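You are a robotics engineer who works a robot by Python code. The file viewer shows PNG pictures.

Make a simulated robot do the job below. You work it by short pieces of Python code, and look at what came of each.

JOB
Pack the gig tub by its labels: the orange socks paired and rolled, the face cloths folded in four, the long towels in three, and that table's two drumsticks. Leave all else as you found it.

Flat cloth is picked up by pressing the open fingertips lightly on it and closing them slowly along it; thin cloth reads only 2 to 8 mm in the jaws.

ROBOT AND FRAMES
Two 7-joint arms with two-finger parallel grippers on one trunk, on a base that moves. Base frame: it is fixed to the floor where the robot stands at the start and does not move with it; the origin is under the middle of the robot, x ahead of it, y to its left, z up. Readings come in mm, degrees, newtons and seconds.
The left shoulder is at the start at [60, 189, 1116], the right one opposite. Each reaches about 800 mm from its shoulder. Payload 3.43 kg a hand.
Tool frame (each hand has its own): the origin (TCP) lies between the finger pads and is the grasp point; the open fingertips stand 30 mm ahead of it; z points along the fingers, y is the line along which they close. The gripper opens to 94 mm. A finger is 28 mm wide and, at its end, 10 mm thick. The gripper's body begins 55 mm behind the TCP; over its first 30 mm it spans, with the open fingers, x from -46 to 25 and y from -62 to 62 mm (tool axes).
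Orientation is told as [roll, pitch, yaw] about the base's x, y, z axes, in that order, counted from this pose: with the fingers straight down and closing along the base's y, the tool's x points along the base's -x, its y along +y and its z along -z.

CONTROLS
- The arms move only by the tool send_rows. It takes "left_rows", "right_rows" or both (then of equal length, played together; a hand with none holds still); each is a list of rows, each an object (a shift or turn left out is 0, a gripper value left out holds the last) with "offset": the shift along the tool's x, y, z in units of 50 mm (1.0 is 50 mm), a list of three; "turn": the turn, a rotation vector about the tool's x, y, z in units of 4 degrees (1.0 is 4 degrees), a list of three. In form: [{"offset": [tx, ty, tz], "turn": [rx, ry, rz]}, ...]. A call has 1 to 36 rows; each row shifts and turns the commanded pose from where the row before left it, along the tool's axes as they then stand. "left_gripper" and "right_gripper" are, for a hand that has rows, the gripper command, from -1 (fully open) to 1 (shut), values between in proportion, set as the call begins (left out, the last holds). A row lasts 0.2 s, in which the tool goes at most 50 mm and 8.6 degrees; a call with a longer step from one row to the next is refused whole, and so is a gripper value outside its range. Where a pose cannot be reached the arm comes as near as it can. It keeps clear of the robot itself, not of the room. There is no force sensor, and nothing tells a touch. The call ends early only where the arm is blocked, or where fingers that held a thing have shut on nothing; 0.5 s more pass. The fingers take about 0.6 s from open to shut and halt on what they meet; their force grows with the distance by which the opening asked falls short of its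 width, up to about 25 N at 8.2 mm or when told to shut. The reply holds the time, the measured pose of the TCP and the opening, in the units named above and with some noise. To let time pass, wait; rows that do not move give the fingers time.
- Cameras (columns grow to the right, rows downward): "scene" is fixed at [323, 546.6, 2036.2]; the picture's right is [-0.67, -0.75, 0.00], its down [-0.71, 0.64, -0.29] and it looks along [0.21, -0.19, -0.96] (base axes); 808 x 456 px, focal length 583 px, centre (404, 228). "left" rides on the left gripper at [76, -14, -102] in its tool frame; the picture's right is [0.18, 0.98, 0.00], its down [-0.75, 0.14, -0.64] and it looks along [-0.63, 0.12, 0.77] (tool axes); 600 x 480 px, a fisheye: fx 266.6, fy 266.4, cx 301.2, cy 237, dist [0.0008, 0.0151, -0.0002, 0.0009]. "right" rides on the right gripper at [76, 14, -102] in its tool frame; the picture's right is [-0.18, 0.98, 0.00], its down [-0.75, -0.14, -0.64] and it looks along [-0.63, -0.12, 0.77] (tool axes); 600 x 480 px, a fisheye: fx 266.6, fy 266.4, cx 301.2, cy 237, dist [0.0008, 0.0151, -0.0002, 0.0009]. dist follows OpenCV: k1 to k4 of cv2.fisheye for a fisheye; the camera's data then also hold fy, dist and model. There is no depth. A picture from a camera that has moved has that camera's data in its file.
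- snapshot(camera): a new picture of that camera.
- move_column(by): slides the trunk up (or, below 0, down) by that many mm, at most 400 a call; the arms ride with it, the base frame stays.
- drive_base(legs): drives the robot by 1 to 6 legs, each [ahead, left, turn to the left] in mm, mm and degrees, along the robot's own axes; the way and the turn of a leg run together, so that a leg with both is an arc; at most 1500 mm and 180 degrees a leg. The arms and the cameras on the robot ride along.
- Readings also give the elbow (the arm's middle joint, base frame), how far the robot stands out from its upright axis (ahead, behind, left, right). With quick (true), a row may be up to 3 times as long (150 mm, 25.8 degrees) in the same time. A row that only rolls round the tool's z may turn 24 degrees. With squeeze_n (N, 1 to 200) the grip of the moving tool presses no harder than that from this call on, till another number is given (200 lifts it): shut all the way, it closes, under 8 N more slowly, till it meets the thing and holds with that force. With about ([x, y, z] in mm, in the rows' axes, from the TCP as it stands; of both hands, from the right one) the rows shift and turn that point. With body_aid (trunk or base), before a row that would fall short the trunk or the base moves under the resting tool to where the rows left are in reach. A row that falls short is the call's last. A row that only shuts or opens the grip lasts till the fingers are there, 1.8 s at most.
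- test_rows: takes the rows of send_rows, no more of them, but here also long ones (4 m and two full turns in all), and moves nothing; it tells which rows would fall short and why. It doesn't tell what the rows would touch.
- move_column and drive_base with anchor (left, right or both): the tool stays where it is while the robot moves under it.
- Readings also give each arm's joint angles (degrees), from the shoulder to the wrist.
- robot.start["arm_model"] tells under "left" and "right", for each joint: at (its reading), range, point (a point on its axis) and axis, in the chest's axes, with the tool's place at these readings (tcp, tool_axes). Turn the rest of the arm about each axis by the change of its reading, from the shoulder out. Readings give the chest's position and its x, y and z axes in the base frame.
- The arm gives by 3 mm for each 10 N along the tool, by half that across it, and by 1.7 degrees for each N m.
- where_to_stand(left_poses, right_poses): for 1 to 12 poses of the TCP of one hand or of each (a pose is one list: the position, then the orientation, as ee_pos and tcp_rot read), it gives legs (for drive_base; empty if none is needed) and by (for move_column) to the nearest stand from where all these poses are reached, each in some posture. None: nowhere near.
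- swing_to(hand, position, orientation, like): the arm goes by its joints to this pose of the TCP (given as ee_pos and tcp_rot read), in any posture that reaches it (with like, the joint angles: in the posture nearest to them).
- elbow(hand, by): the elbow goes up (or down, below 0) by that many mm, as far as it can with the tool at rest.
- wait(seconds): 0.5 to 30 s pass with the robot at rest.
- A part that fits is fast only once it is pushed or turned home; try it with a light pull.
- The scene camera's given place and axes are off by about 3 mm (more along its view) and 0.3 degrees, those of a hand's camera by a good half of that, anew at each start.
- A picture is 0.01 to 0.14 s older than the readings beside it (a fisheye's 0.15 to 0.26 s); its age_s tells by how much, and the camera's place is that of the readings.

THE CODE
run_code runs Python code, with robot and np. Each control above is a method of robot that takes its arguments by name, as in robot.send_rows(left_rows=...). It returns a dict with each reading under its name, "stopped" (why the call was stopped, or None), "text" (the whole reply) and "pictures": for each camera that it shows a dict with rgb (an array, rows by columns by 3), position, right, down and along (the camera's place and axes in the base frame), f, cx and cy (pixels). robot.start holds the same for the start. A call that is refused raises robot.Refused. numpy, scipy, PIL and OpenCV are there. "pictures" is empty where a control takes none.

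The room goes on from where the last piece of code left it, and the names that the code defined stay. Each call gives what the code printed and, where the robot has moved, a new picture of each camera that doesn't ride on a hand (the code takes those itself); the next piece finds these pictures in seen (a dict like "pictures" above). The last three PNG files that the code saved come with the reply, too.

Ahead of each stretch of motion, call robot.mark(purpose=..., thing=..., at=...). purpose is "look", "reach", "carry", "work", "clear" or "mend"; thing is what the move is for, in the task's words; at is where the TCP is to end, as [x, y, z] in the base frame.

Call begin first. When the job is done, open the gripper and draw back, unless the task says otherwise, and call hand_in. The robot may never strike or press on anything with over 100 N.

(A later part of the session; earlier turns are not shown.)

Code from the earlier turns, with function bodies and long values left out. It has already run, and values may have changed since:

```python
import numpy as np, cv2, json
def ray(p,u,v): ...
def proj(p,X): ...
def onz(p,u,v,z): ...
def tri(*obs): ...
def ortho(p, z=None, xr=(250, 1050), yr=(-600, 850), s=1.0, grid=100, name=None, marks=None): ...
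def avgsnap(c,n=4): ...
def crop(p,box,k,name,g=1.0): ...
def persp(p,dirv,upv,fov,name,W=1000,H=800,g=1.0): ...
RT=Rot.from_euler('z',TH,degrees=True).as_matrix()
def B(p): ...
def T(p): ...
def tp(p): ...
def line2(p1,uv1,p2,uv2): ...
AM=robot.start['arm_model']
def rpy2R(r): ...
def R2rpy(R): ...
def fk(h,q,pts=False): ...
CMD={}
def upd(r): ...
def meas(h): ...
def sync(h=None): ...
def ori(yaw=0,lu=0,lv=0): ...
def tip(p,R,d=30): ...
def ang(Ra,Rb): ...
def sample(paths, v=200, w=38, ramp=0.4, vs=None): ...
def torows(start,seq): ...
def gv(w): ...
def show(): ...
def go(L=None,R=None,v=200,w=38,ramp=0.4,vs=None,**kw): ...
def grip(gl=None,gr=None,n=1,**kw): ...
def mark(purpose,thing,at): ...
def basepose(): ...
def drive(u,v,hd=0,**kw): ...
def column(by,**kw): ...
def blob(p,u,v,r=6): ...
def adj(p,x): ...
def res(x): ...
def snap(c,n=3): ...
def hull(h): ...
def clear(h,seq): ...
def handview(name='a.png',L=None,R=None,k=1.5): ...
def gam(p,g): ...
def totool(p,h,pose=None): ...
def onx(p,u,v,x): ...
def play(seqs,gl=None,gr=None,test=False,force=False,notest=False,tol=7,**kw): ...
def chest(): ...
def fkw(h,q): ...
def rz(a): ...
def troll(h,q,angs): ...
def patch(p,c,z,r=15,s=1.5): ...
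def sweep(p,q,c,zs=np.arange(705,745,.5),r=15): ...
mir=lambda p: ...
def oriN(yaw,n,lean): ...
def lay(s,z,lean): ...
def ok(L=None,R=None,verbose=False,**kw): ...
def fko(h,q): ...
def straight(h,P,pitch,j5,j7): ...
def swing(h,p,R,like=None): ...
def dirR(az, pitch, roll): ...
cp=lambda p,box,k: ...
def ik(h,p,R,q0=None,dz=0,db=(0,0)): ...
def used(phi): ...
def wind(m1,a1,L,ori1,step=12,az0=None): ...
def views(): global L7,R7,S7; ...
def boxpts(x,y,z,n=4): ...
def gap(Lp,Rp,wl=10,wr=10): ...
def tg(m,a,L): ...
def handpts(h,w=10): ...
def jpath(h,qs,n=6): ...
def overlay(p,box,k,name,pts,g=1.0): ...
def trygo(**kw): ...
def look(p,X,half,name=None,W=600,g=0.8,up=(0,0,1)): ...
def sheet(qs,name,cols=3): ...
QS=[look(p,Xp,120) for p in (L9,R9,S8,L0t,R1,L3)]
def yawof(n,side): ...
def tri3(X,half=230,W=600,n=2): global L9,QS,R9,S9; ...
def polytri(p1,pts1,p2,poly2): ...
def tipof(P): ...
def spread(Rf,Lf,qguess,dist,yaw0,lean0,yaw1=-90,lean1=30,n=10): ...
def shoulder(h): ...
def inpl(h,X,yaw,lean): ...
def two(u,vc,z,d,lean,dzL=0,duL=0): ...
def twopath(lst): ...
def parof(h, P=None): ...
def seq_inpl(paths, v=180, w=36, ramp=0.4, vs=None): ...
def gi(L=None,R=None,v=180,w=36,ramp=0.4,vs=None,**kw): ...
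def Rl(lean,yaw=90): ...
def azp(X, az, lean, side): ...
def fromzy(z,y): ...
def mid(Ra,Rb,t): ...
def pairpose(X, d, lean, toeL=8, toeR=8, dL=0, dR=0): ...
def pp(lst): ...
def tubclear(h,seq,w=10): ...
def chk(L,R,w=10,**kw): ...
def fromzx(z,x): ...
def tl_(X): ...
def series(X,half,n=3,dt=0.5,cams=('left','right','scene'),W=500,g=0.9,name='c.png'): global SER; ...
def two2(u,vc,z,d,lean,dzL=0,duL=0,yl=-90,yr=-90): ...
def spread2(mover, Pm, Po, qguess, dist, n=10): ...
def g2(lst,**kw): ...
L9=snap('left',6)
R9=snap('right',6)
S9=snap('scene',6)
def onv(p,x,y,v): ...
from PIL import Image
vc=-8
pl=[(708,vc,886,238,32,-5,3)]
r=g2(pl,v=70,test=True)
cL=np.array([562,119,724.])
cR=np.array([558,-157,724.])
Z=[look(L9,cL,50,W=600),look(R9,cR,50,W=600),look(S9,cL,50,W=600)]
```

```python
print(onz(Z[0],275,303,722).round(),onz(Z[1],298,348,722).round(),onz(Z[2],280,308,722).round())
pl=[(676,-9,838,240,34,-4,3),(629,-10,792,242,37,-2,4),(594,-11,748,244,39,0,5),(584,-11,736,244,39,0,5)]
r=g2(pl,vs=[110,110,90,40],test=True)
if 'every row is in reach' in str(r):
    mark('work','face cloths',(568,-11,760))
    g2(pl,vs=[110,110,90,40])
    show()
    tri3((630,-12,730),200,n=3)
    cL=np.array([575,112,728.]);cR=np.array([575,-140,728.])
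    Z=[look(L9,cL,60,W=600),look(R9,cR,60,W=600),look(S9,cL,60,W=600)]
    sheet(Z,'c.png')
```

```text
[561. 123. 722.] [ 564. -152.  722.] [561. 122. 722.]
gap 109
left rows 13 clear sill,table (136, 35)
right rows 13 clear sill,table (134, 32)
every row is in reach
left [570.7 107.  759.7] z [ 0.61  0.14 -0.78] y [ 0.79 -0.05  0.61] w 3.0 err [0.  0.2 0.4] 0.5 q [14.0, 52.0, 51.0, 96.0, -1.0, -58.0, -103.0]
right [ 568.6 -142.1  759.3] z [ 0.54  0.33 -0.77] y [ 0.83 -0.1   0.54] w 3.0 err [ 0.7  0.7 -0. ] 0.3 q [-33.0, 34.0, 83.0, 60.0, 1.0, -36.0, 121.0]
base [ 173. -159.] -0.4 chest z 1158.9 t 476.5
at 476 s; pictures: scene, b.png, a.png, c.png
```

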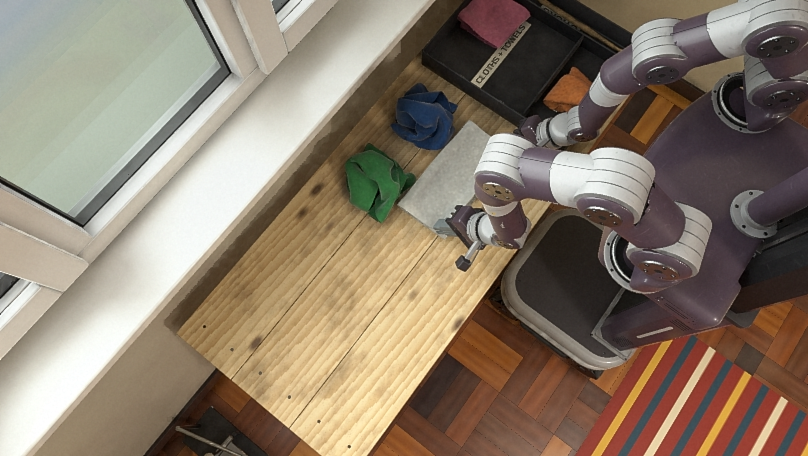

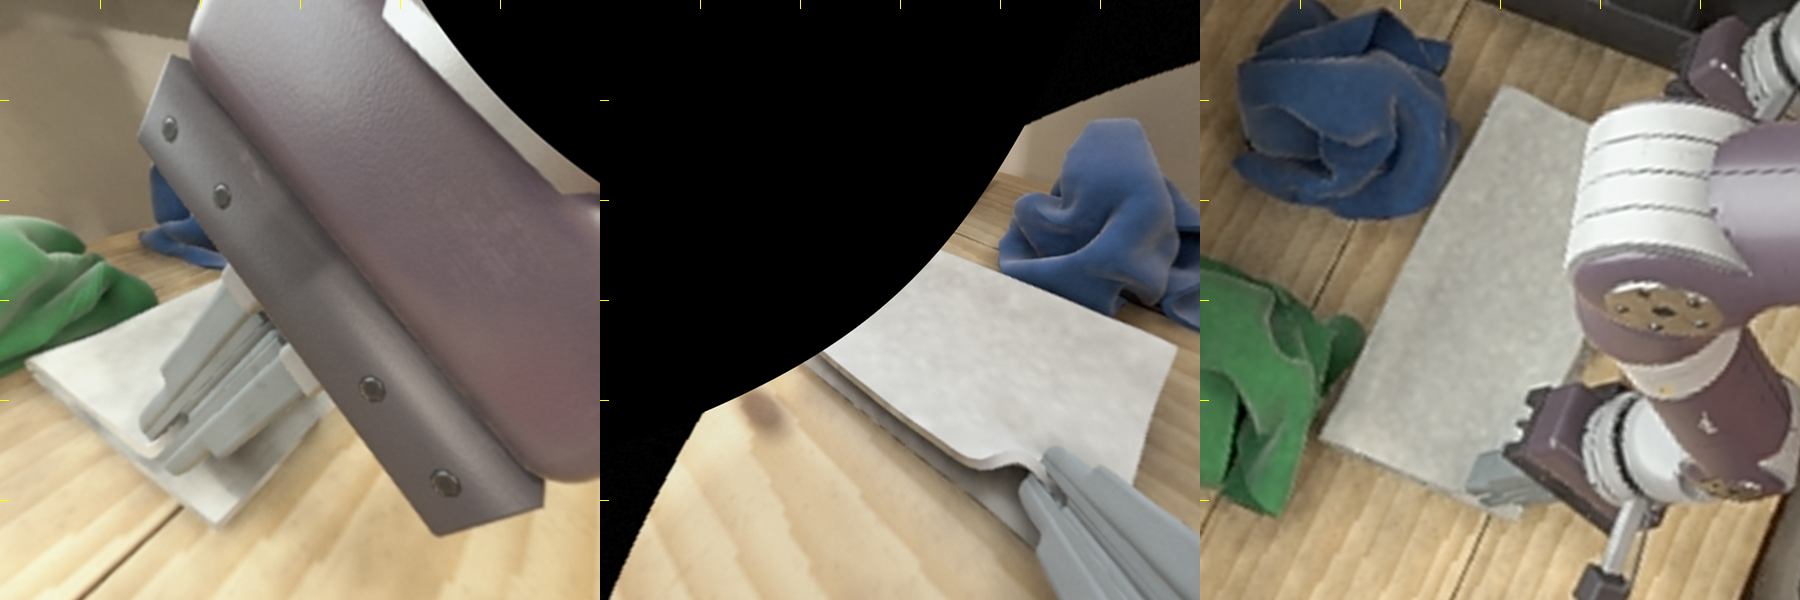

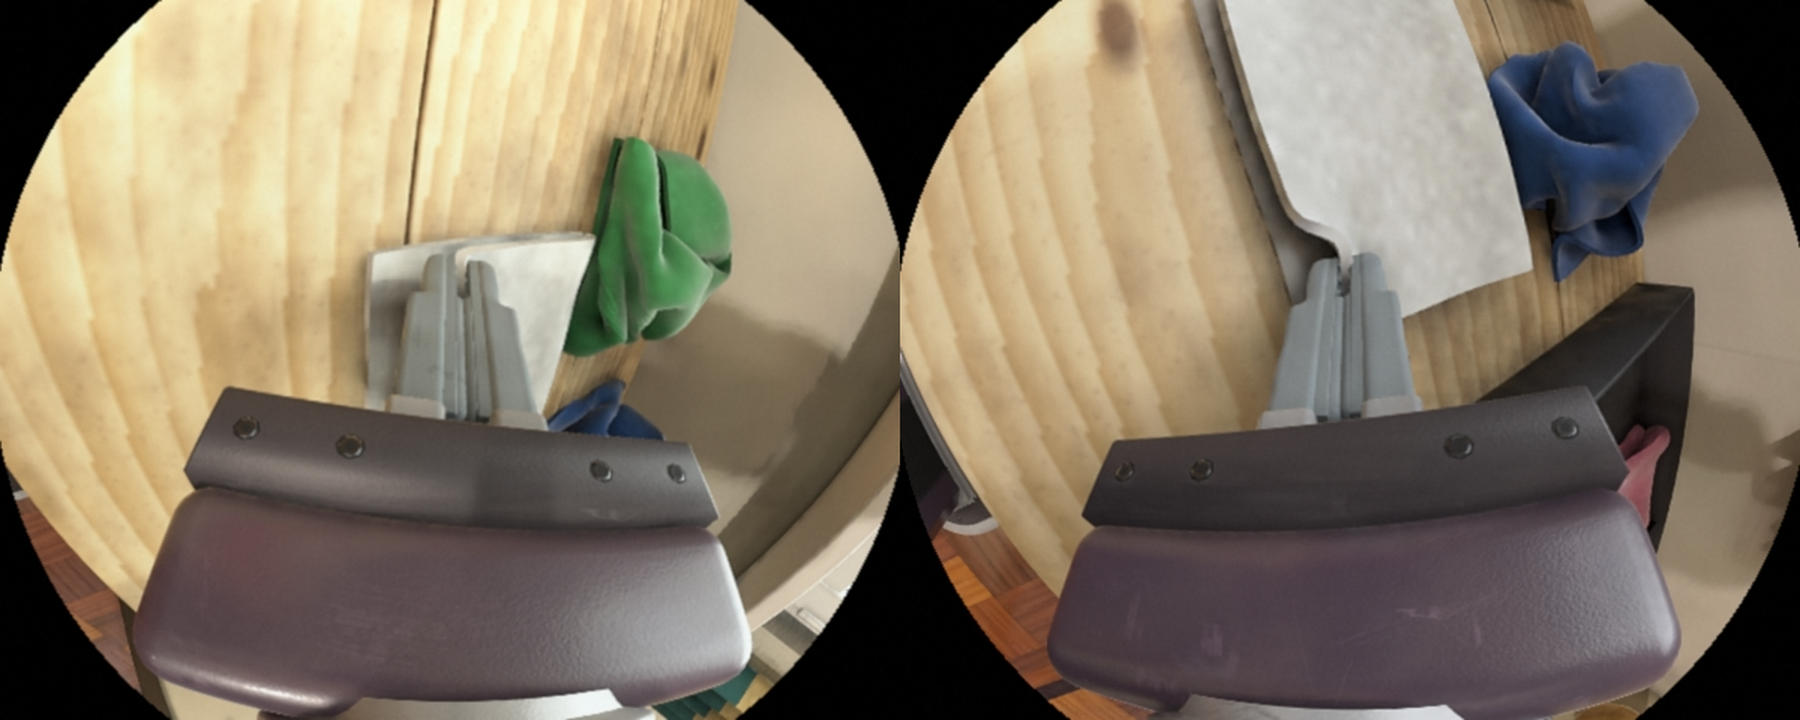

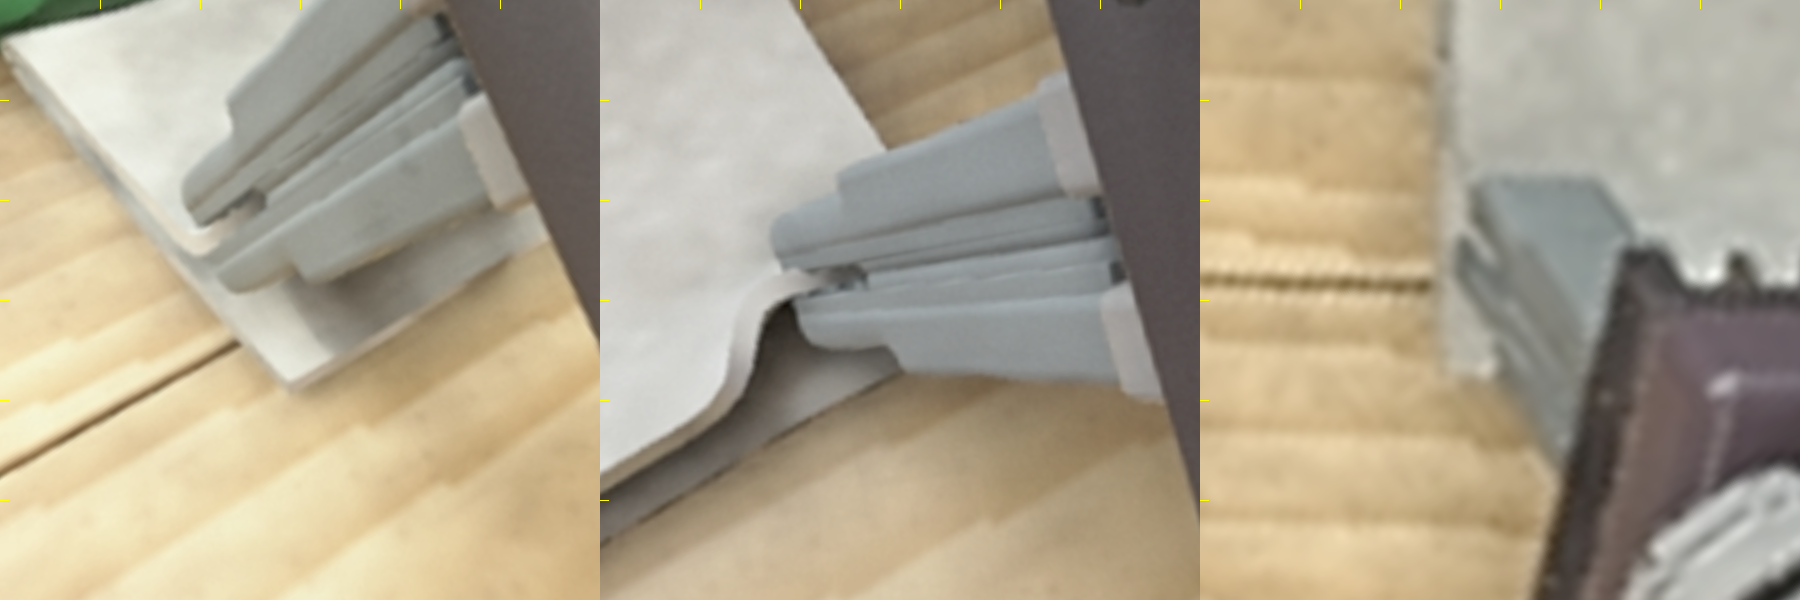

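```python
pl=[(560,-11,741,244,37,0,3),(536,-11,756,244,33,0,0)]
r=g2(pl,v=90,test=True)
if 'every row is in reach' in str(r):
    mark('clear','face cloths',(520,-11,780))
    grip(gl=13,gr=13)
    g2(pl,v=90)
    show()
    tri3((630,-12,730),200,n=3)
    ortho(S9,726,(500,800),(-220,200),s=3,grid=50,name='c.png')
```

```text
gap 121
left rows 6 clear sill,table (311, 36)
right rows 6 clear sill,table (308, 32)
every row is in reach
left [520.1 106.9 781.5] z [ 0.53  0.14 -0.84] y [ 0.85 -0.04  0.52] w 13.0 err [-0.2  0.2  0.3] 0.3 q [16.0, 45.0, 55.0, 105.0, -1.0, -57.0, -106.0]
right [ 523.3 -141.9  780.7] z [ 0.45  0.31 -0.84] y [ 0.89 -0.07  0.45] w 13.0 err [ 0.7  0.5 -0.5] 0.3 q [-36.0, 26.0, 82.0, 72.0, 1.0, -34.0, 125.0]
base [ 173. -159.] -0.4 chest z 1164.0 t 478.6
at 479 s; pictures: scene, b.png, a.png, c.png
```

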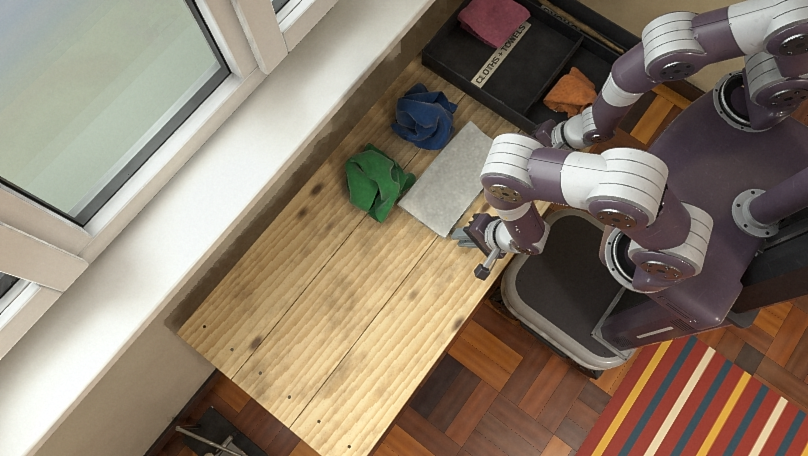

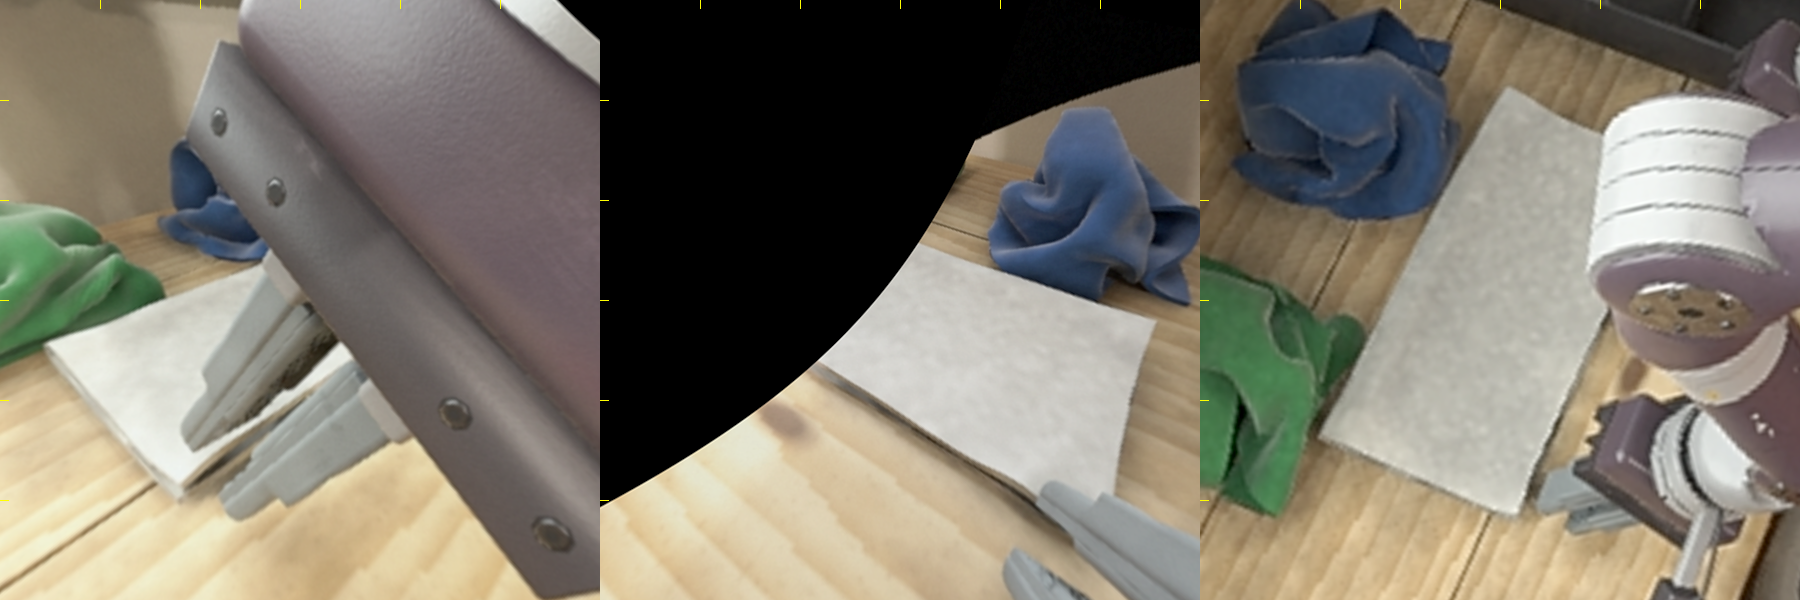

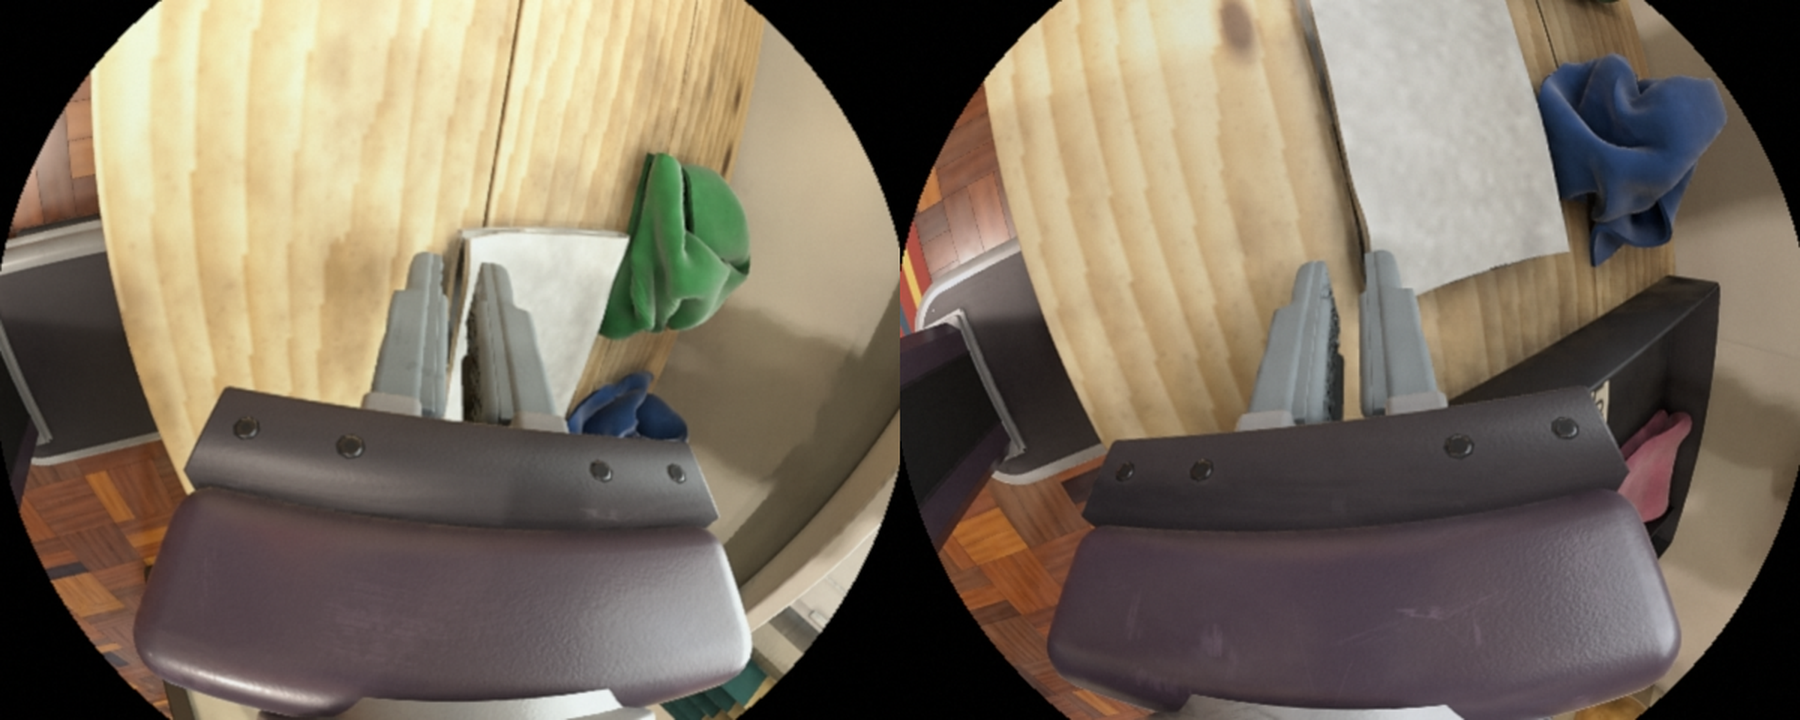

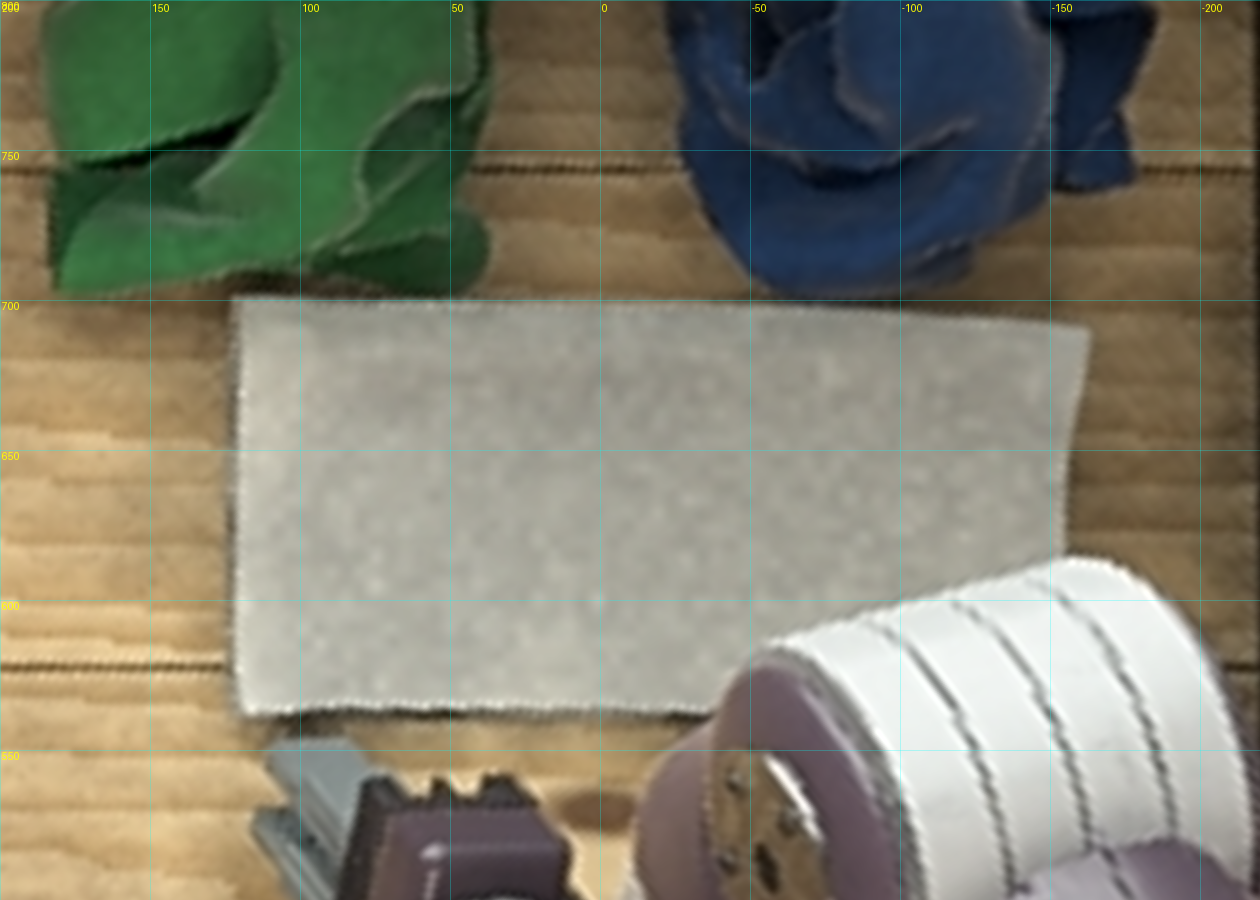

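```python
pv=-20;uf=683;un=579
PL=lambda z:tip((uf,pv,z),ori(-180,-8,0));PR=lambda z:tip((un,pv,z),ori(0,8,0))
print(PL(723)[1].round(2),PR(723)[1].round(2),gap(PL(723),PR(723),44,44))
Lp=[tip((590,95,790),ori(-120,20,3)),tip((660,35,785),ori(-160,2,0)),PL(745)]
Rp=[tip((545,-115,785),ori(-65,26,10)),tip((562,-65,780),ori(-25,15,4)),PR(745)]
chk(Lp,Rp,44)
```

```text
[[ 0.99  0.   -0.14]
 [ 0.   -1.    0.  ]
 [-0.14 -0.   -0.99]] [[-0.99  0.    0.14]
 [ 0.    1.    0.  ]
 [-0.14  0.   -0.99]] 31
left hand would fall short: row 10, 11, 12, 13, 14, 15, 16 (row 10: the arm can't take that pose from this posture; short by 14.0 mm and 6.0 degrees; no clear posture reaches the last pose from here; it does with the base 71.0 mm ahead and 71.0 to the left; it does with the tool turned by [15.0, 3.0, -2.0] degrees about the base axes; with body_aid the robot looks for a place from which the rows a
L {} R {} gap 30 reach False
at 479 s; pictures: scene
```

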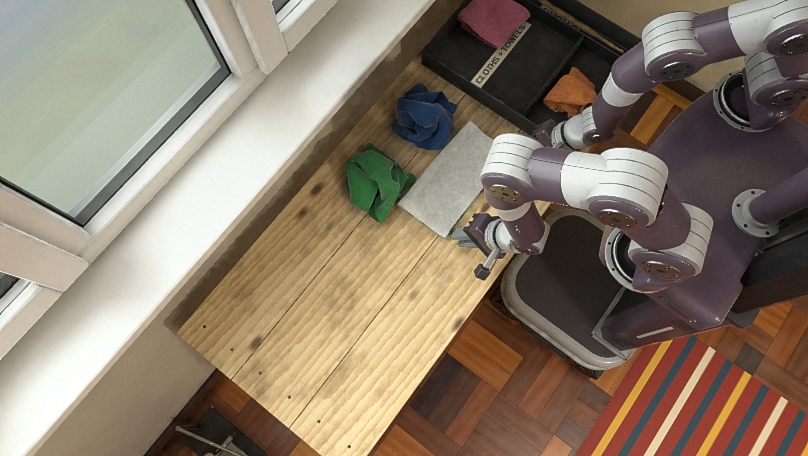

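```python
def shift(lst,dv,du=0,dz=0): return [(p+np.array([du,dv,dz]),R) for p,R in lst]
def rotpair(PLp,PRp,c,deg,X):
    Q=rz(deg) if np.ndim(rz(deg))==2 else None
    return [(np.array(X)+Q@(p-np.array(c)),Q@R) for p,R in (PLp,PRp)]
for bv in (-120,-80,-50,-20,20,60):
    dv=-159-bv
    for dz in (0,40):
        print(bv,dz,ok(shift(Lp+[PL(723)],dv,0,dz),shift(Rp+[PR(723)],dv,0,dz)), ik('left',*shift([PL(723)],dv,0,dz)[0],q0=[0,50,50,70,0,-80,-20]),ik('right',*shift([PR(723)],dv,0,dz)[0],q0=[-30,30,70,80,0,-60,40]))
```

```text
-120 0 False (array([  -7.,   87.,  -12.,   80., -164.,  -32.,   -6.]), 30.3) (array([-43.,  58.,  42.,  56., -15.,  20.,  57.]), 0.0)
-120 40 False (array([  -7.,   80.,  -12.,   85., -164.,  -33.,   -6.]), 31.5) (array([-43.,  50.,  43.,  61., -14.,  21.,  56.]), 0.0)
-80 0 False (array([ -12.,   88.,  -12.,   77., -164.,  -34.,   -1.]), 30.3) (array([-39.,  52.,  48.,  59., -18.,  15.,  56.]), 0.0)
-80 40 False (array([ -12.,   81.,  -12.,   82., -164.,  -35.,   -1.]), 31.4) (array([-39.,  45.,  48.,  65., -16.,  17.,  54.]), 0.0)
-50 0 False (array([ -15.,   89.,  -12.,   73., -164.,  -36.,    2.]), 30.6) (array([-35.,  49.,  53.,  60., -20.,  13.,  54.]), 0.0)
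-50 40 False (array([ -15.,   82.,  -12.,   79., -164.,  -37.,    3.]), 31.5) (array([-35.,  41.,  52.,  67., -18.,  14.,  52.]), 0.0)
-20 0 False (array([ -18.,   90.,  -12.,   69., -164.,  -39.,    6.]), 31.3) (array([-32.,  72.,   1., 102.,  61.,  -4., -30.]), 0.1)
-20 40 False (array([ -18.,   84.,  -12.,   75., -164.,  -39.,    6.]), 32.0) (array([-32.,  38.,  56.,  68., -19.,  12.,  50.]), 0.0)
20 0 False (array([ -22.,   93.,  -12.,   63., -164.,  -42.,   11.]), 32.6) (array([-26.,  64.,  17.,  97.,  35.,  -6.,  -9.]), 0.0)
20 40 False (array([ -22.,   86.,  -12.,   69., -164.,  -43.,   11.]), 33.0) (array([-26.,  61.,   9., 107.,  43.,  -5., -17.]), 0.0)
60 0 False (array([ -26.,   96.,  -12.,   54., -164.,  -47.,   15.]), 34.7) (array([-20.,  57.,  30.,  92.,  23.,  -6.,  -4.]), 0.0)
60 40 False (array([ -26.,   89.,  -12.,   61., -164.,  -48.,   15.]), 34.6) (array([-20.,  53.,  23., 102.,  27.,  -5.,  -8.]), 0.0)
at 479 s; pictures: scene
```

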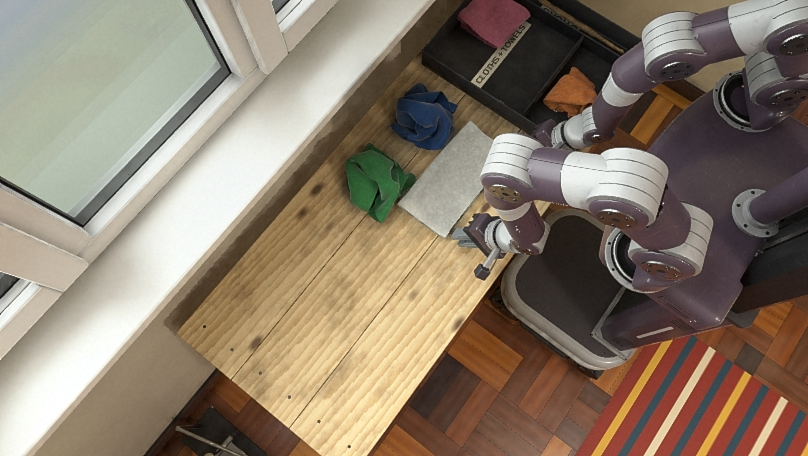

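```python
print(np.array(AM['left']['range']),np.array(AM['right']['range']))
for bv in (-159,-80,-20,40):
    dv=-159-bv
    for dz in (-80,0,60):
        s=set()
        for q0 in ([0,60,40,70,0,30,-20],[10,80,10,80,0,40,-20],[10,40,80,50,0,40,-60]):
            q,e=ik('left',*shift([PL(723)],dv,0,dz)[0],q0=q0);s.add((tuple(q.astype(int).tolist()),e))
        print(bv,dz,s)
def rp(P): return list(B(P[0]))+list(R2rpy(RT@P[1]))
r=robot.where_to_stand(left_poses=[[float(x) for x in rp(PL(723))]],right_poses=[[float(x) for x in rp(PR(723))]]);print(r['text'])
print(robot.test_rows(left_rows=torows(CMD['left'],sample({'left':Lp+[PL(723)]})['left']))['text'])
```

```text
[[-129.  129.]
 [ -18.  155.]
 [ -26.   95.]
 [   2.  147.]
 [-164.  164.]
 [-115.   55.]
 [-172.  172.]] [[-129.  129.]
 [ -18.  155.]
 [ -26.   95.]
 [   2.  147.]
 [-164.  164.]
 [-115.   55.]
 [-172.  172.]]
-159 -80 {((-6, 102, -8, 55, -1, 40, -172), 6.0), ((-6, 103, -10, 56, -1, 40, -172), 6.0), ((-6, 103, -12, 57, -1, 40, -172), 6.0)}
-159 0 {((-6, 88, -11, 74, -1, 38, -172), 6.0), ((-6, 86, -7, 72, -1, 38, -172), 6.0), ((-6, 87, -10, 73, -1, 38, -172), 6.0)}
-159 60 {((-6, 76, -7, 80, -1, 40, -172), 6.0), ((-6, 77, -9, 81, -1, 40, -172), 6.0), ((-6, 78, -11, 82, -1, 39, -172), 6.0)}
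-80 -80 {((-14, 103, -4, 44, 3, 45, -168), 0.0), ((-14, 96, 21, 19, 3, 53, -167), 0.0), ((-14, 98, 10, 32, 3, 48, -167), 0.0)}
-80 0 {((-14, 75, 22, 46, 3, 45, -168), 0.0), ((-14, 84, 1, 62, 3, 42, -168), 0.0), ((-14, 71, 41, 24, 3, 53, -167), 0.0)}
-80 60 {((-14, 74, 2, 70, 3, 43, -168), 0.0), ((-14, 64, 25, 53, 3, 47, -167), 0.0), ((-14, 57, 48, 28, 3, 55, -167), 0.0)}
-20 -80 {((-21, 113, -10, 30, 4, 55, -161), 0.2), ((-21, 114, -12, 31, 4, 55, -161), 0.1), ((-21, 113, -11, 31, 4, 55, -161), 0.2)}
-20 0 {((-21, 81, 17, 40, 4, 50, -162), 0.0), ((-21, 78, 31, 24, 4, 55, -161), 0.0), ((-21, 88, -2, 54, 4, 47, -162), 0.0)}
-20 60 {((-21, 65, 34, 34, 4, 55, -161), 0.0), ((-21, 78, -1, 64, 4, 48, -162), 0.0), ((-21, 69, 21, 47, 4, 51, -162), 0.0)}
40 -80 {((-27, 115, -12, 27, 5, 55, -156), 9.9)}
40 0 {((-27, 99, -12, 45, 5, 55, -156), 0.5), ((-27, 99, -11, 45, 5, 55, -156), 0.5)}
40 60 {((-27, 81, 2, 50, 5, 55, -156), 0.0), ((-27, 81, 1, 50, 5, 55, -156), 0.0), ((-27, 84, -4, 53, 5, 54, -156), 0.0)}
legs: [[0.0, 75.0, 0.0]]
by: -200.0
left hand would fall short: row 10, 11, 12, 13, 14, 15 (row 10: the arm can't take that pose from this posture; short by 14.0 mm and 6.0 degrees; no clear posture reaches the last pose from here; it does with the base 71.0 mm ahead and 71.0 to the left; it does with the tool turned by [15.0, 3.0, -2.0] degrees about the base axes; with body_aid the robot looks for a place from which the rows are in reach)
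at 479 s; pictures: scene
```

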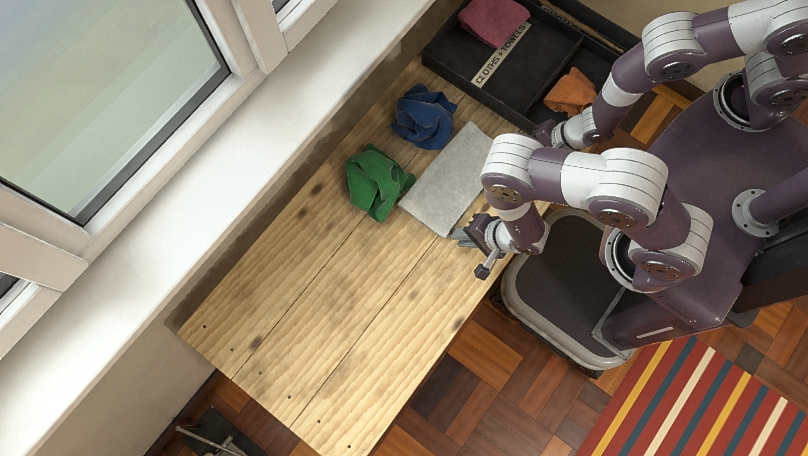

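```python
def pinchpaths(yl,tl,tr,dv=0,dz=0):
    A=lambda z:tip((uf,pv,z),ori(yl,-tl,0));Bq=lambda z:tip((un,pv,z),ori(0,tr,0))
    Lp=[tip((590,95,790),ori(-120,20,3)),tip((660,35,785),ori(yl+18,4,0)),A(745),A(723)]
    Rp=[tip((545,-115,785),ori(-65,28,10)),tip((562,-65,780),ori(-25,(tr+28)/2,4)),Bq(745),Bq(723)]
    return shift(Lp,dv,0,dz),shift(Rp,dv,0,dz)
import itertools,time
t0=time.time()
for bv,dz in ((-159,0),(-100,0),(-40,0),(-100,80),(-40,80)):
    res=[]
    for yl,tl,tr in itertools.product((-170,-180),(0,6),(12,20,28)):
        if bv<-120 and yl==-180: continue
        L_,R_=pinchpaths(yl,tl,tr,-159-bv,dz)
        if ok(L_,R_): res.append((yl,tl,tr,gap(L_[-1],R_[-1],44,44)))
    print(bv,dz,res,round(time.time()-t0))
```

```text
-159 0 [(-170, 6, 28, 62)] 3
-100 0 [(-180, 0, 20, 40), (-180, 0, 28, 54), (-180, 6, 28, 65)] 11
-40 0 [] 17
-100 80 [(-180, 6, 28, 65)] 24
-40 80 [] 31
at 479 s; pictures: scene
```

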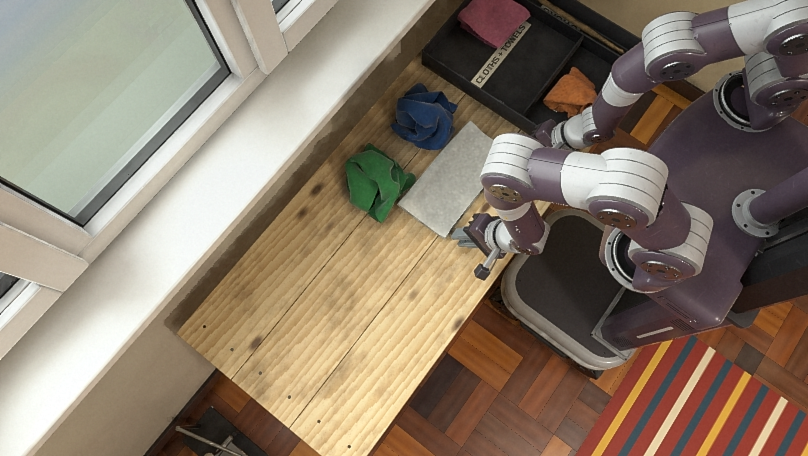

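```python
uf=684;un=582
for bv,dz in ((-159,0),(-159,-40),(-130,0),(-100,0)):
    res=[]
    for yl in ((-172,) if bv<-140 else (-175,) if bv<-110 else (-180,)):
      for tl in (0,4,8,12):
        for tr in (8,12,16,20,24,28):
            L_,R_=pinchpaths(yl,tl,tr,-159-bv,dz)
            if ok(L_,R_): res.append((yl,tl,tr,gap(L_[-1],R_[-1],44,44)));break
    print(bv,dz,res)
L_,R_=pinchpaths(-172,8,12);ok(L_,R_,verbose=True)
```

```text
-159 0 [(-172, 0, 20, 35)]
-159 -40 [(-172, 0, 24, 43), (-172, 4, 20, 43), (-172, 8, 16, 42), (-172, 12, 24, 64)]
-130 0 [(-175, 0, 16, 29), (-175, 4, 12, 29), (-175, 8, 12, 35), (-175, 12, 12, 42)]
-100 0 [(-180, 0, 20, 38), (-180, 4, 28, 60), (-180, 8, 16, 44)]
left hand would fall short: row 10, 11, 12, 13, 14, 15 (row 10: the arm can't take that pose from this posture; short by 15.0 mm and 5.0 degrees; another posture of the arm reaches the last pose; with body_aid the robot looks for a place from which the rows are in reach)
at 479 s; pictures: scene
```

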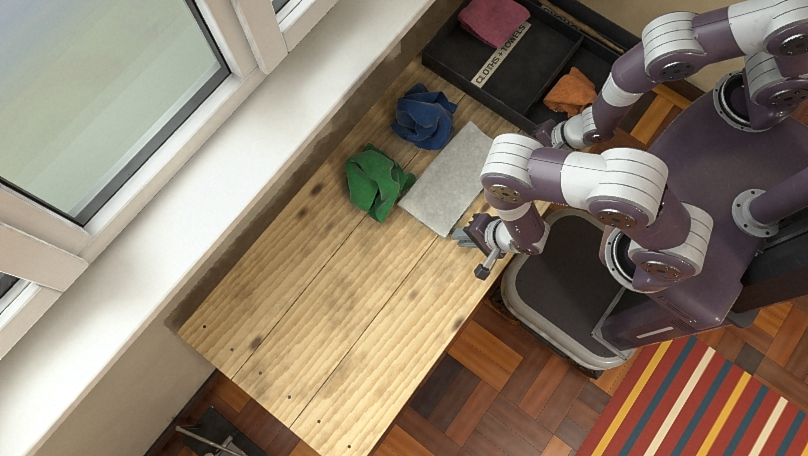

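```python
def testseq(seqs,verbose=True):
    N=len(next(iter(seqs.values())));k=int(np.ceil(N/36));idx=list(range(N-1,-1,-k))[::-1]
    r=robot.test_rows(**{h+'_rows':torows(CMD[h],[seqs[h][i] for i in idx]) for h in seqs})
    good='every row is in reach' in r['text']
    if verbose: print(N,k,r['text'][:330])
    return good
def chain(*steps):
    # steps: functions giving {hand:seq} from the present CMD; nothing moves
    save=dict(CMD);out={}
    try:
        for f in steps:
            s=f()
            for h in s: out.setdefault(h,[]).extend(s[h]);CMD[h]=s[h][-1]
    finally: CMD.update(save)
    return out
uf=684;un=580
apL=[(590,92,792,-118,21),(660,25,782,-156,3),(uf,pv,752,-172,-6)]
apR=[(546,-115,788,-64,25),(566,-62,782,-24,13),(un,pv,754,0,8)]
PL=lambda z:tip((uf,pv,z),ori(-172,-6,0));PR=lambda z:tip((un,pv,z),ori(0,11,0))
s1=chain(lambda:seq_inpl({'left':apL,'right':apR}))
testseq(s1);print(min(gap(a,b,44,44) for a,b in zip(s1['left'],s1['right'])))
s2=chain(lambda:seq_inpl({'left':apL,'right':apR}),lambda:sample({'left':[PL(735),PL(723)],'right':[PR(735),PR(723)]}))
testseq(s2);print(gap(PL(723),PR(723),44,44))
```

```text
16 1 every row is in reach
22
20 1 every row is in reach
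31
at 479 s; pictures: scene
```

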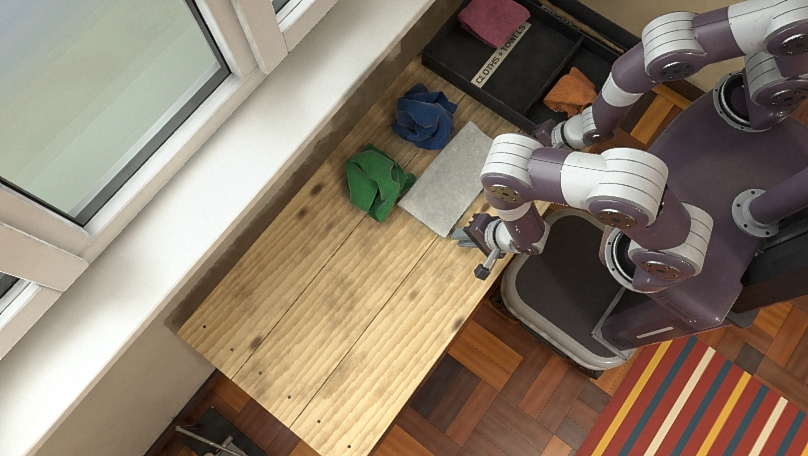

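```python
def pr(C,phi,ll,lr,d=104):
    e=np.array([np.cos(np.radians(phi)),np.sin(np.radians(phi)),0])*d/2;C=np.array(C,float)
    return (*(C+e),-172+phi*82/90,ll),(*(C-e),phi,lr)
def prs(lst):
    a=[pr(*x) for x in lst];return {'left':[x[0] for x in a],'right':[x[1] for x in a]}
def fromstate(Pl,Pr,*steps):
    save=dict(CMD);CMD['left']=Pl;CMD['right']=Pr
    try: return chain(*steps)
    finally: CMD.update(save)
def cat(*ss):
    return {h:sum([s[h] for s in ss],[]) for h in ss[0]}
def thin(s,k): return {h:s[h][k-1::k]+([s[h][-1]] if len(s[h])%k else []) for h in s}
up=lambda:sample({'left':[PL(790)],'right':[PR(790)]},v=90)
turn=lambda:seq_inpl(prs([((632,-28,850),14,-4,15),((635,-75,895),52,13,22),((655,-150,928),88,30,31),((745,-240,935),90,39,39)]),v=130,w=30)
vt=-298
def lay(lst,**kw):
    d=pp(lst);return sample({'left':d['L'],'right':d['R']},**kw)
over=lambda:lay([((835,vt,895),104,43,4,12)],v=120)
down=lambda:lay([((836,vt,858),104,43,4,12),((810,vt,828),104,42,4,12),((770,vt,795),104,38,4,12),((738,vt,758),104,34,4,12),((728,vt,740),104,32,4,12)],v=90)
s3=fromstate(PL(723),PR(723),up,turn);s4=fromstate(s3['left'][-1],s3['right'][-1],over,down)
testseq(cat(thin(s2,2),thin(s3,2)));testseq(cat(thin(s2,2),thin(s3,2),thin(s4,3)))
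print([gap(a,b,10,10) for a,b in zip(s3['left'],s3['right'])])
print(tubclear('left',s4['left']),tubclear('right',s4['right']),clear('left',s4['left']),clear('right',s4['right']))
for h,q in (('left',[-6,87,-10,73,-1,38,-170]),('right',[-43,58,42,56,-15,20,57])):
    for P in cat(s3,s4)[h][::4]:
        q,e=ik(h,*P,q0=q);print(h,tipof(P).round(),q,e)
```

```text
25 1 right hand would fall short: row 9 (row 9: the arm would meet the other arm; short by 9.0 mm and 4.0 degrees; another posture of the arm reaches the last pose; with body_aid the robot looks for a place from which the rows are in reach)
32 1 right hand would fall short: row 9 (row 9: the arm would meet the other arm; short by 9.0 mm and 4.0 degrees; another posture of the arm reaches the last pose; with body_aid the robot looks for a place from which the rows are in reach)
[31, 31, 31, 31, 31, 31, 31, 32, 32, 34, 34, 32, 29, 27, 26, 27, 28, 29, 30, 30, 31, 32, 33, 36, 37, 37, 36, 35, 34]
{'left': 3, 'floor': 7} {'floor': 5} (29, 56) (26, 51)
left [684. -20. 727.] [  -5.   85.   -9.   77.    1.   34. -167.] 0.0
left [684. -20. 786.] [  -5.   76.  -10.   84.    1.   36. -167.] 0.0
left [683. -16. 841.] [  -5.   67.  -11.   92.    0.   37. -157.] 0.0
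left [675. -21. 877.] [  -6.   57.  -10.  105.    0.   25. -136.] 0.0
left [666. -37. 899.] [  -8.   48.   -7.  118.    0.    7. -113.] 0.0
left [658. -75. 922.] [-13.  42.  -4. 127.   0. -10. -83.] 0.0
left [ 677. -131.  932.] [-19.  43.  -4. 126.   0. -19. -71.] 0.0
left [ 745. -188.  935.] [-23.  52.  -7. 110.   1. -14. -68.] 0.0
left [ 799. -223.  911.] [ -27.   65.  -11.   93.   56.  -12. -123.] 0.0
left [ 835. -246.  890.] [ -30.   75.  -13.   77.   90.  -16. -157.] 0.0
left [ 815. -246.  832.] [ -31.   80.   -9.   76.   72.  -17. -137.] 0.0
left [ 760. -246.  785.] [ -33.   79.   -4.   80.   62.  -18. -123.] 0.0
left [ 728. -246.  740.] [ -34.   82.   -3.   79.   62.  -16. -121.] 0.0
right [580. -20. 727.] [-48.  60.  40.  51. -20.  23.  65.] 0.0
right [580. -20. 786.] [-48.  50.  41.  58. -18.  25.  64.] 0.0
right [581. -35. 841.] [-43.  35.  44.  72.  -7.  16.  38.] 0.0
right [589. -76. 877.] [-38.  23.  49.  82.   1.   8.   4.] 0.0
right [ 606. -124.  899.] [-31.  21.  42.  95. -15.  -0. -10.] 0.0
right [ 635. -176.  922.] [-24.  15.  44.  99.  -0.  -6. -59.] 0.0
right [ 685. -237.  932.] [-14.  16.  45.  97.  -0. -11. -75.] 0.0
right [ 745. -292.  935.] [ -7.  23.  43.  88.  -0. -12. -83.] 0.0
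right [ 799. -327.  911.] [  1.  41.  27.  86. -36. -17. -56.] 0.0
right [ 835. -350.  890.] [  6.  53.  18.  80. -54. -20. -43.] 0.0
right [ 815. -350.  832.] [  6.  57.  24.  76. -44. -24. -54.] 0.0
right [ 760. -350.  785.] [  7.  58.  30.  79. -39. -26. -60.] 0.0
right [ 728. -350.  740.] [  7.  62.  31.  77. -40. -25. -60.] 0.0
at 479 s; pictures: scene
```

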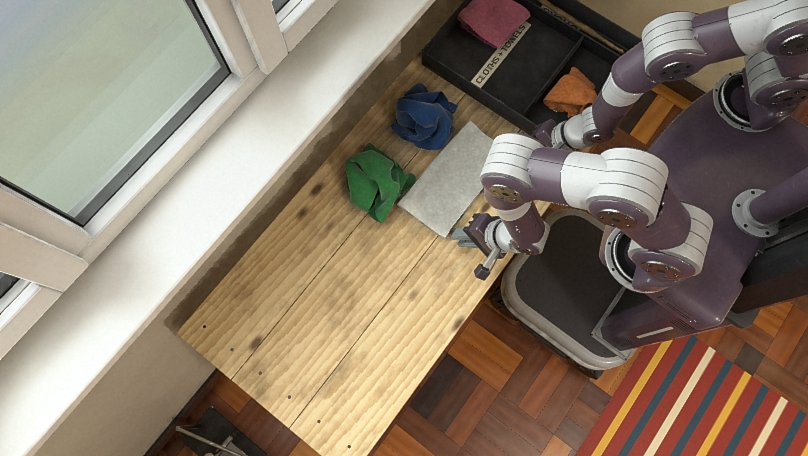

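```python
for tr in (14,17,20):
    un=580+(tr-11)*0.3
    apR=[(546,-115,788,-64,27),(566,-62,782,-24,18),(un,pv,756,0,tr)]
    PR=lambda z:tip((un,pv,z),ori(0,tr,0))
    s2=chain(lambda:seq_inpl({'left':apL,'right':apR}),lambda:sample({'left':[PL(735),PL(723)],'right':[PR(735),PR(723)]}))
    up=lambda:sample({'left':[PL(770)],'right':[PR(770)]},v=90)
    turn=lambda:seq_inpl(prs([((632,-30,840),18,-4,tr+4),((635,-78,892),54,13,26),((655,-150,928),88,30,32),((745,-240,935),90,39,39)]),v=130,w=30)
    over=lambda:lay([((835,vt,895),104,43,4,14)],v=120)
    s3=fromstate(PL(723),PR(723),up,turn);s4=fromstate(s3['left'][-1],s3['right'][-1],over,down)
    print(tr);testseq(s2);testseq(cat(thin(s2,2),thin(s3,2)));testseq(cat(thin(s2,2),thin(s3,2),thin(s4,3)))
```

```text
14
20 1 every row is in reach
24 1 right hand would fall short: row 9 (row 9: the arm would meet the other arm; short by 4.0 mm and 3.0 degrees; another posture of the arm reaches the last pose; with body_aid the robot looks for a place from which the rows are in reach)
31 1 right hand would fall short: row 9 (row 9: the arm would meet the other arm; short by 4.0 mm and 3.0 degrees; another posture of the arm reaches the last pose; with body_aid the robot looks for a place from which the rows are in reach)
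17
20 1 right hand would fall short: row 18 (row 18: the arm can't take that pose from this posture; short by 7.0 mm and 5.0 degrees; another posture of the arm reaches the last pose; with body_aid the robot looks for a place from which the rows are in reach)
24 1 right hand would fall short: row 9 (row 9: the arm can't take that pose from this posture; short by 9.0 mm and 7.0 degrees; another posture of the arm reaches the last pose; with body_aid the robot looks for a place from which the rows are in reach)
31 1 right hand would fall short: row 9 (row 9: the arm can't take that pose from this posture; short by 9.0 mm and 7.0 degrees; another posture of the arm reaches the last pose; with body_aid the robot looks for a place from which the rows are in reach)
20
21 1 every row is in reach
25 1 every row is in reach
32 1 every row is in reach
at 479 s; pictures: scene
```

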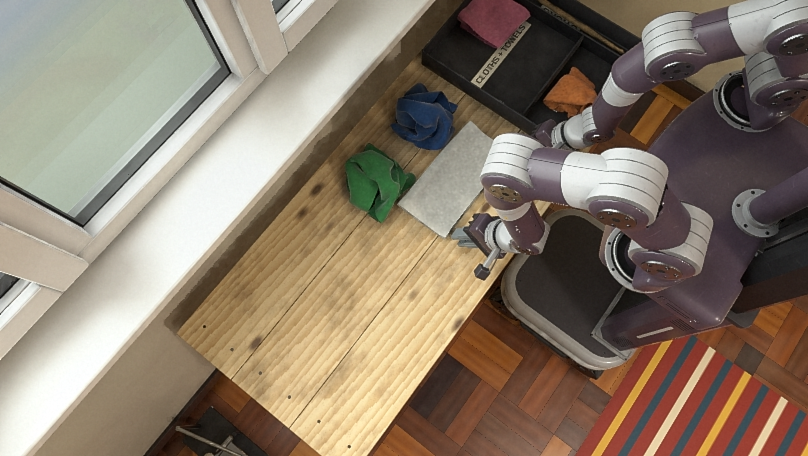

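```python
import copy
def asif(dv,f):
    # emulate a base moved by dv: shift the shoulders for planning, then shift the result back
    global shoulder
    sh0=shoulder;save=dict(CMD)
    shoulder=lambda h:sh0(h)+np.array([0,dv,0])
    for h in CMD: CMD[h]=(save[h][0]+np.array([0,dv,0]),save[h][1])
    try: out=f()
    finally:
        shoulder=sh0;CMD.update(save)
    return [{h:shift(s[h],-dv) for h in s} for s in out]
def build(tr,yl,dv):
    un=580+(tr-11)*0.3
    apL=[(590,92+dv*0.7,792,-118,21),(660,25+dv*0.3,782,-156,3),(uf,pv,752,yl,-6)]
    apR=[(546,-115+dv*0.7,788,-64,25),(566,-62+dv*0.3,782,-24,14),(un,pv,754,0,tr-3)]
    PL=lambda z:tip((uf,pv,z),ori(yl,-6,0));PR=lambda z:tip((un,pv,z),ori(0,tr,0))
    s2=chain(lambda:seq_inpl({'left':apL,'right':apR}),lambda:sample({'left':[PL(735),PL(723)],'right':[PR(735),PR(723)]}))
    up=lambda:sample({'left':[PL(770)],'right':[PR(770)]},v=90)
    turn=lambda:seq_inpl(prs([((632,-28,840),18,-4,tr+4),((635,-65,892),54,13,24),((655,-130,928),88,30,32),((745,-230,935),90,40,40)]),v=130,w=30)
    s3=fromstate(PL(723),PR(723),up,turn);s4=fromstate(s3['left'][-1],s3['right'][-1],over,down)
    return s2,s3,s4
for dv in (35,50,65):
    for tr in (10,13):
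        s2,s3,s4=asif(dv,lambda:build(tr,-176,dv))
        print(dv,tr,testseq(s2,False),testseq(cat(thin(s2,2),thin(s3,2)),False),testseq(cat(thin(s2,2),thin(s3,2),thin(s4,3)),False))
```

```text
35 10 False False False
35 13 True True True
50 10 True True True
50 13 True False False
65 10 True True True
65 13 True True False
at 479 s; pictures: scene
```

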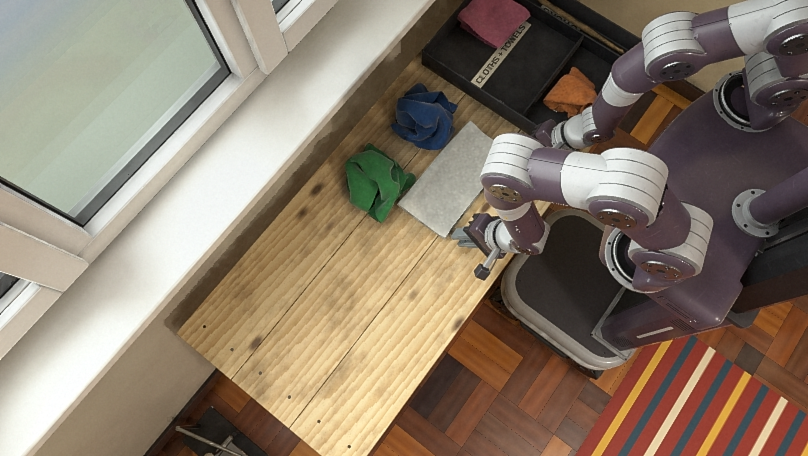

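```python
tr=10;yl=-176;un=580;uf=684
mark('reach','face cloths',(uf,pv,755))
drive(173,-103,hd=-0.4);show()
dv=basepose()[0][1]+159
apL=[(590,92+dv*0.7,792,-118,21),(660,25+dv*0.3,782,-156,3),(uf,pv,752,yl,-6)]
apR=[(546,-115+dv*0.7,788,-64,25),(566,-62+dv*0.3,782,-24,14),(un,pv,754,0,tr-3)]
PL=lambda z:tip((uf,pv,z),ori(yl,-6,0));PR=lambda z:tip((un,pv,z),ori(0,tr,0))
s2=chain(lambda:seq_inpl({'left':apL,'right':apR}),lambda:sample({'left':[PL(740)],'right':[PR(740)]}))
print(min(gap(a,b,44,44) for a,b in zip(s2['left'],s2['right'])))
if testseq(s2):
    play(s2,gl=44,gr=44);show()
    tri3((632,-16,726),170,n=3)
    ortho(L9,726,(530,740),(-190,160),s=2.5,grid=50,name='c1.png');ortho(R9,726,(530,740),(-190,160),s=2.5,grid=50,name='c2.png')
    Image.fromarray(np.hstack([np.array(Image.open(f)) for f in('c1.png','c2.png')])).save('c.png')
```

```text
left [519.6 164.2 780.9] z [ 0.52  0.14 -0.84] y [ 0.85 -0.04  0.52] w 13.0 err [0. 0. 0.] 0.0 q [16.0, 45.0, 55.0, 105.0, -1.0, -57.0, -106.0]
right [522.4 -84.7 780.2] z [ 0.45  0.31 -0.84] y [ 0.89 -0.07  0.45] w 13.0 err [0. 0. 0.] 0.0 q [-36.0, 26.0, 82.0, 72.0, 1.0, -34.0, 125.0]
base [ 176. -105.] -0.4 chest z 1163.9 t 480.0
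22
19 1 every row is in reach
left [687.6 -22.2 770.5] z [-0.11  0.   -0.99] y [ 0.07 -1.   -0.01] w 43.9 err [ 0.5 -2.2  0.7] 0.2 q [-12.0, 74.0, 12.0, 63.0, 2.0, 37.0, -165.0]
right [575.1 -21.5 769.3] z [ 0.17  0.   -0.98] y [-0.  1.  0.] w 43.9 err [ 0.3 -1.5 -0.2] 0.2 q [-42.0, 48.0, 54.0, 54.0, -22.0, 18.0, 62.0]
base [ 176. -105.] -0.4 chest z 1164.3 t 484.2
at 484 s; pictures: scene, c1.png, c2.png, c.png
```

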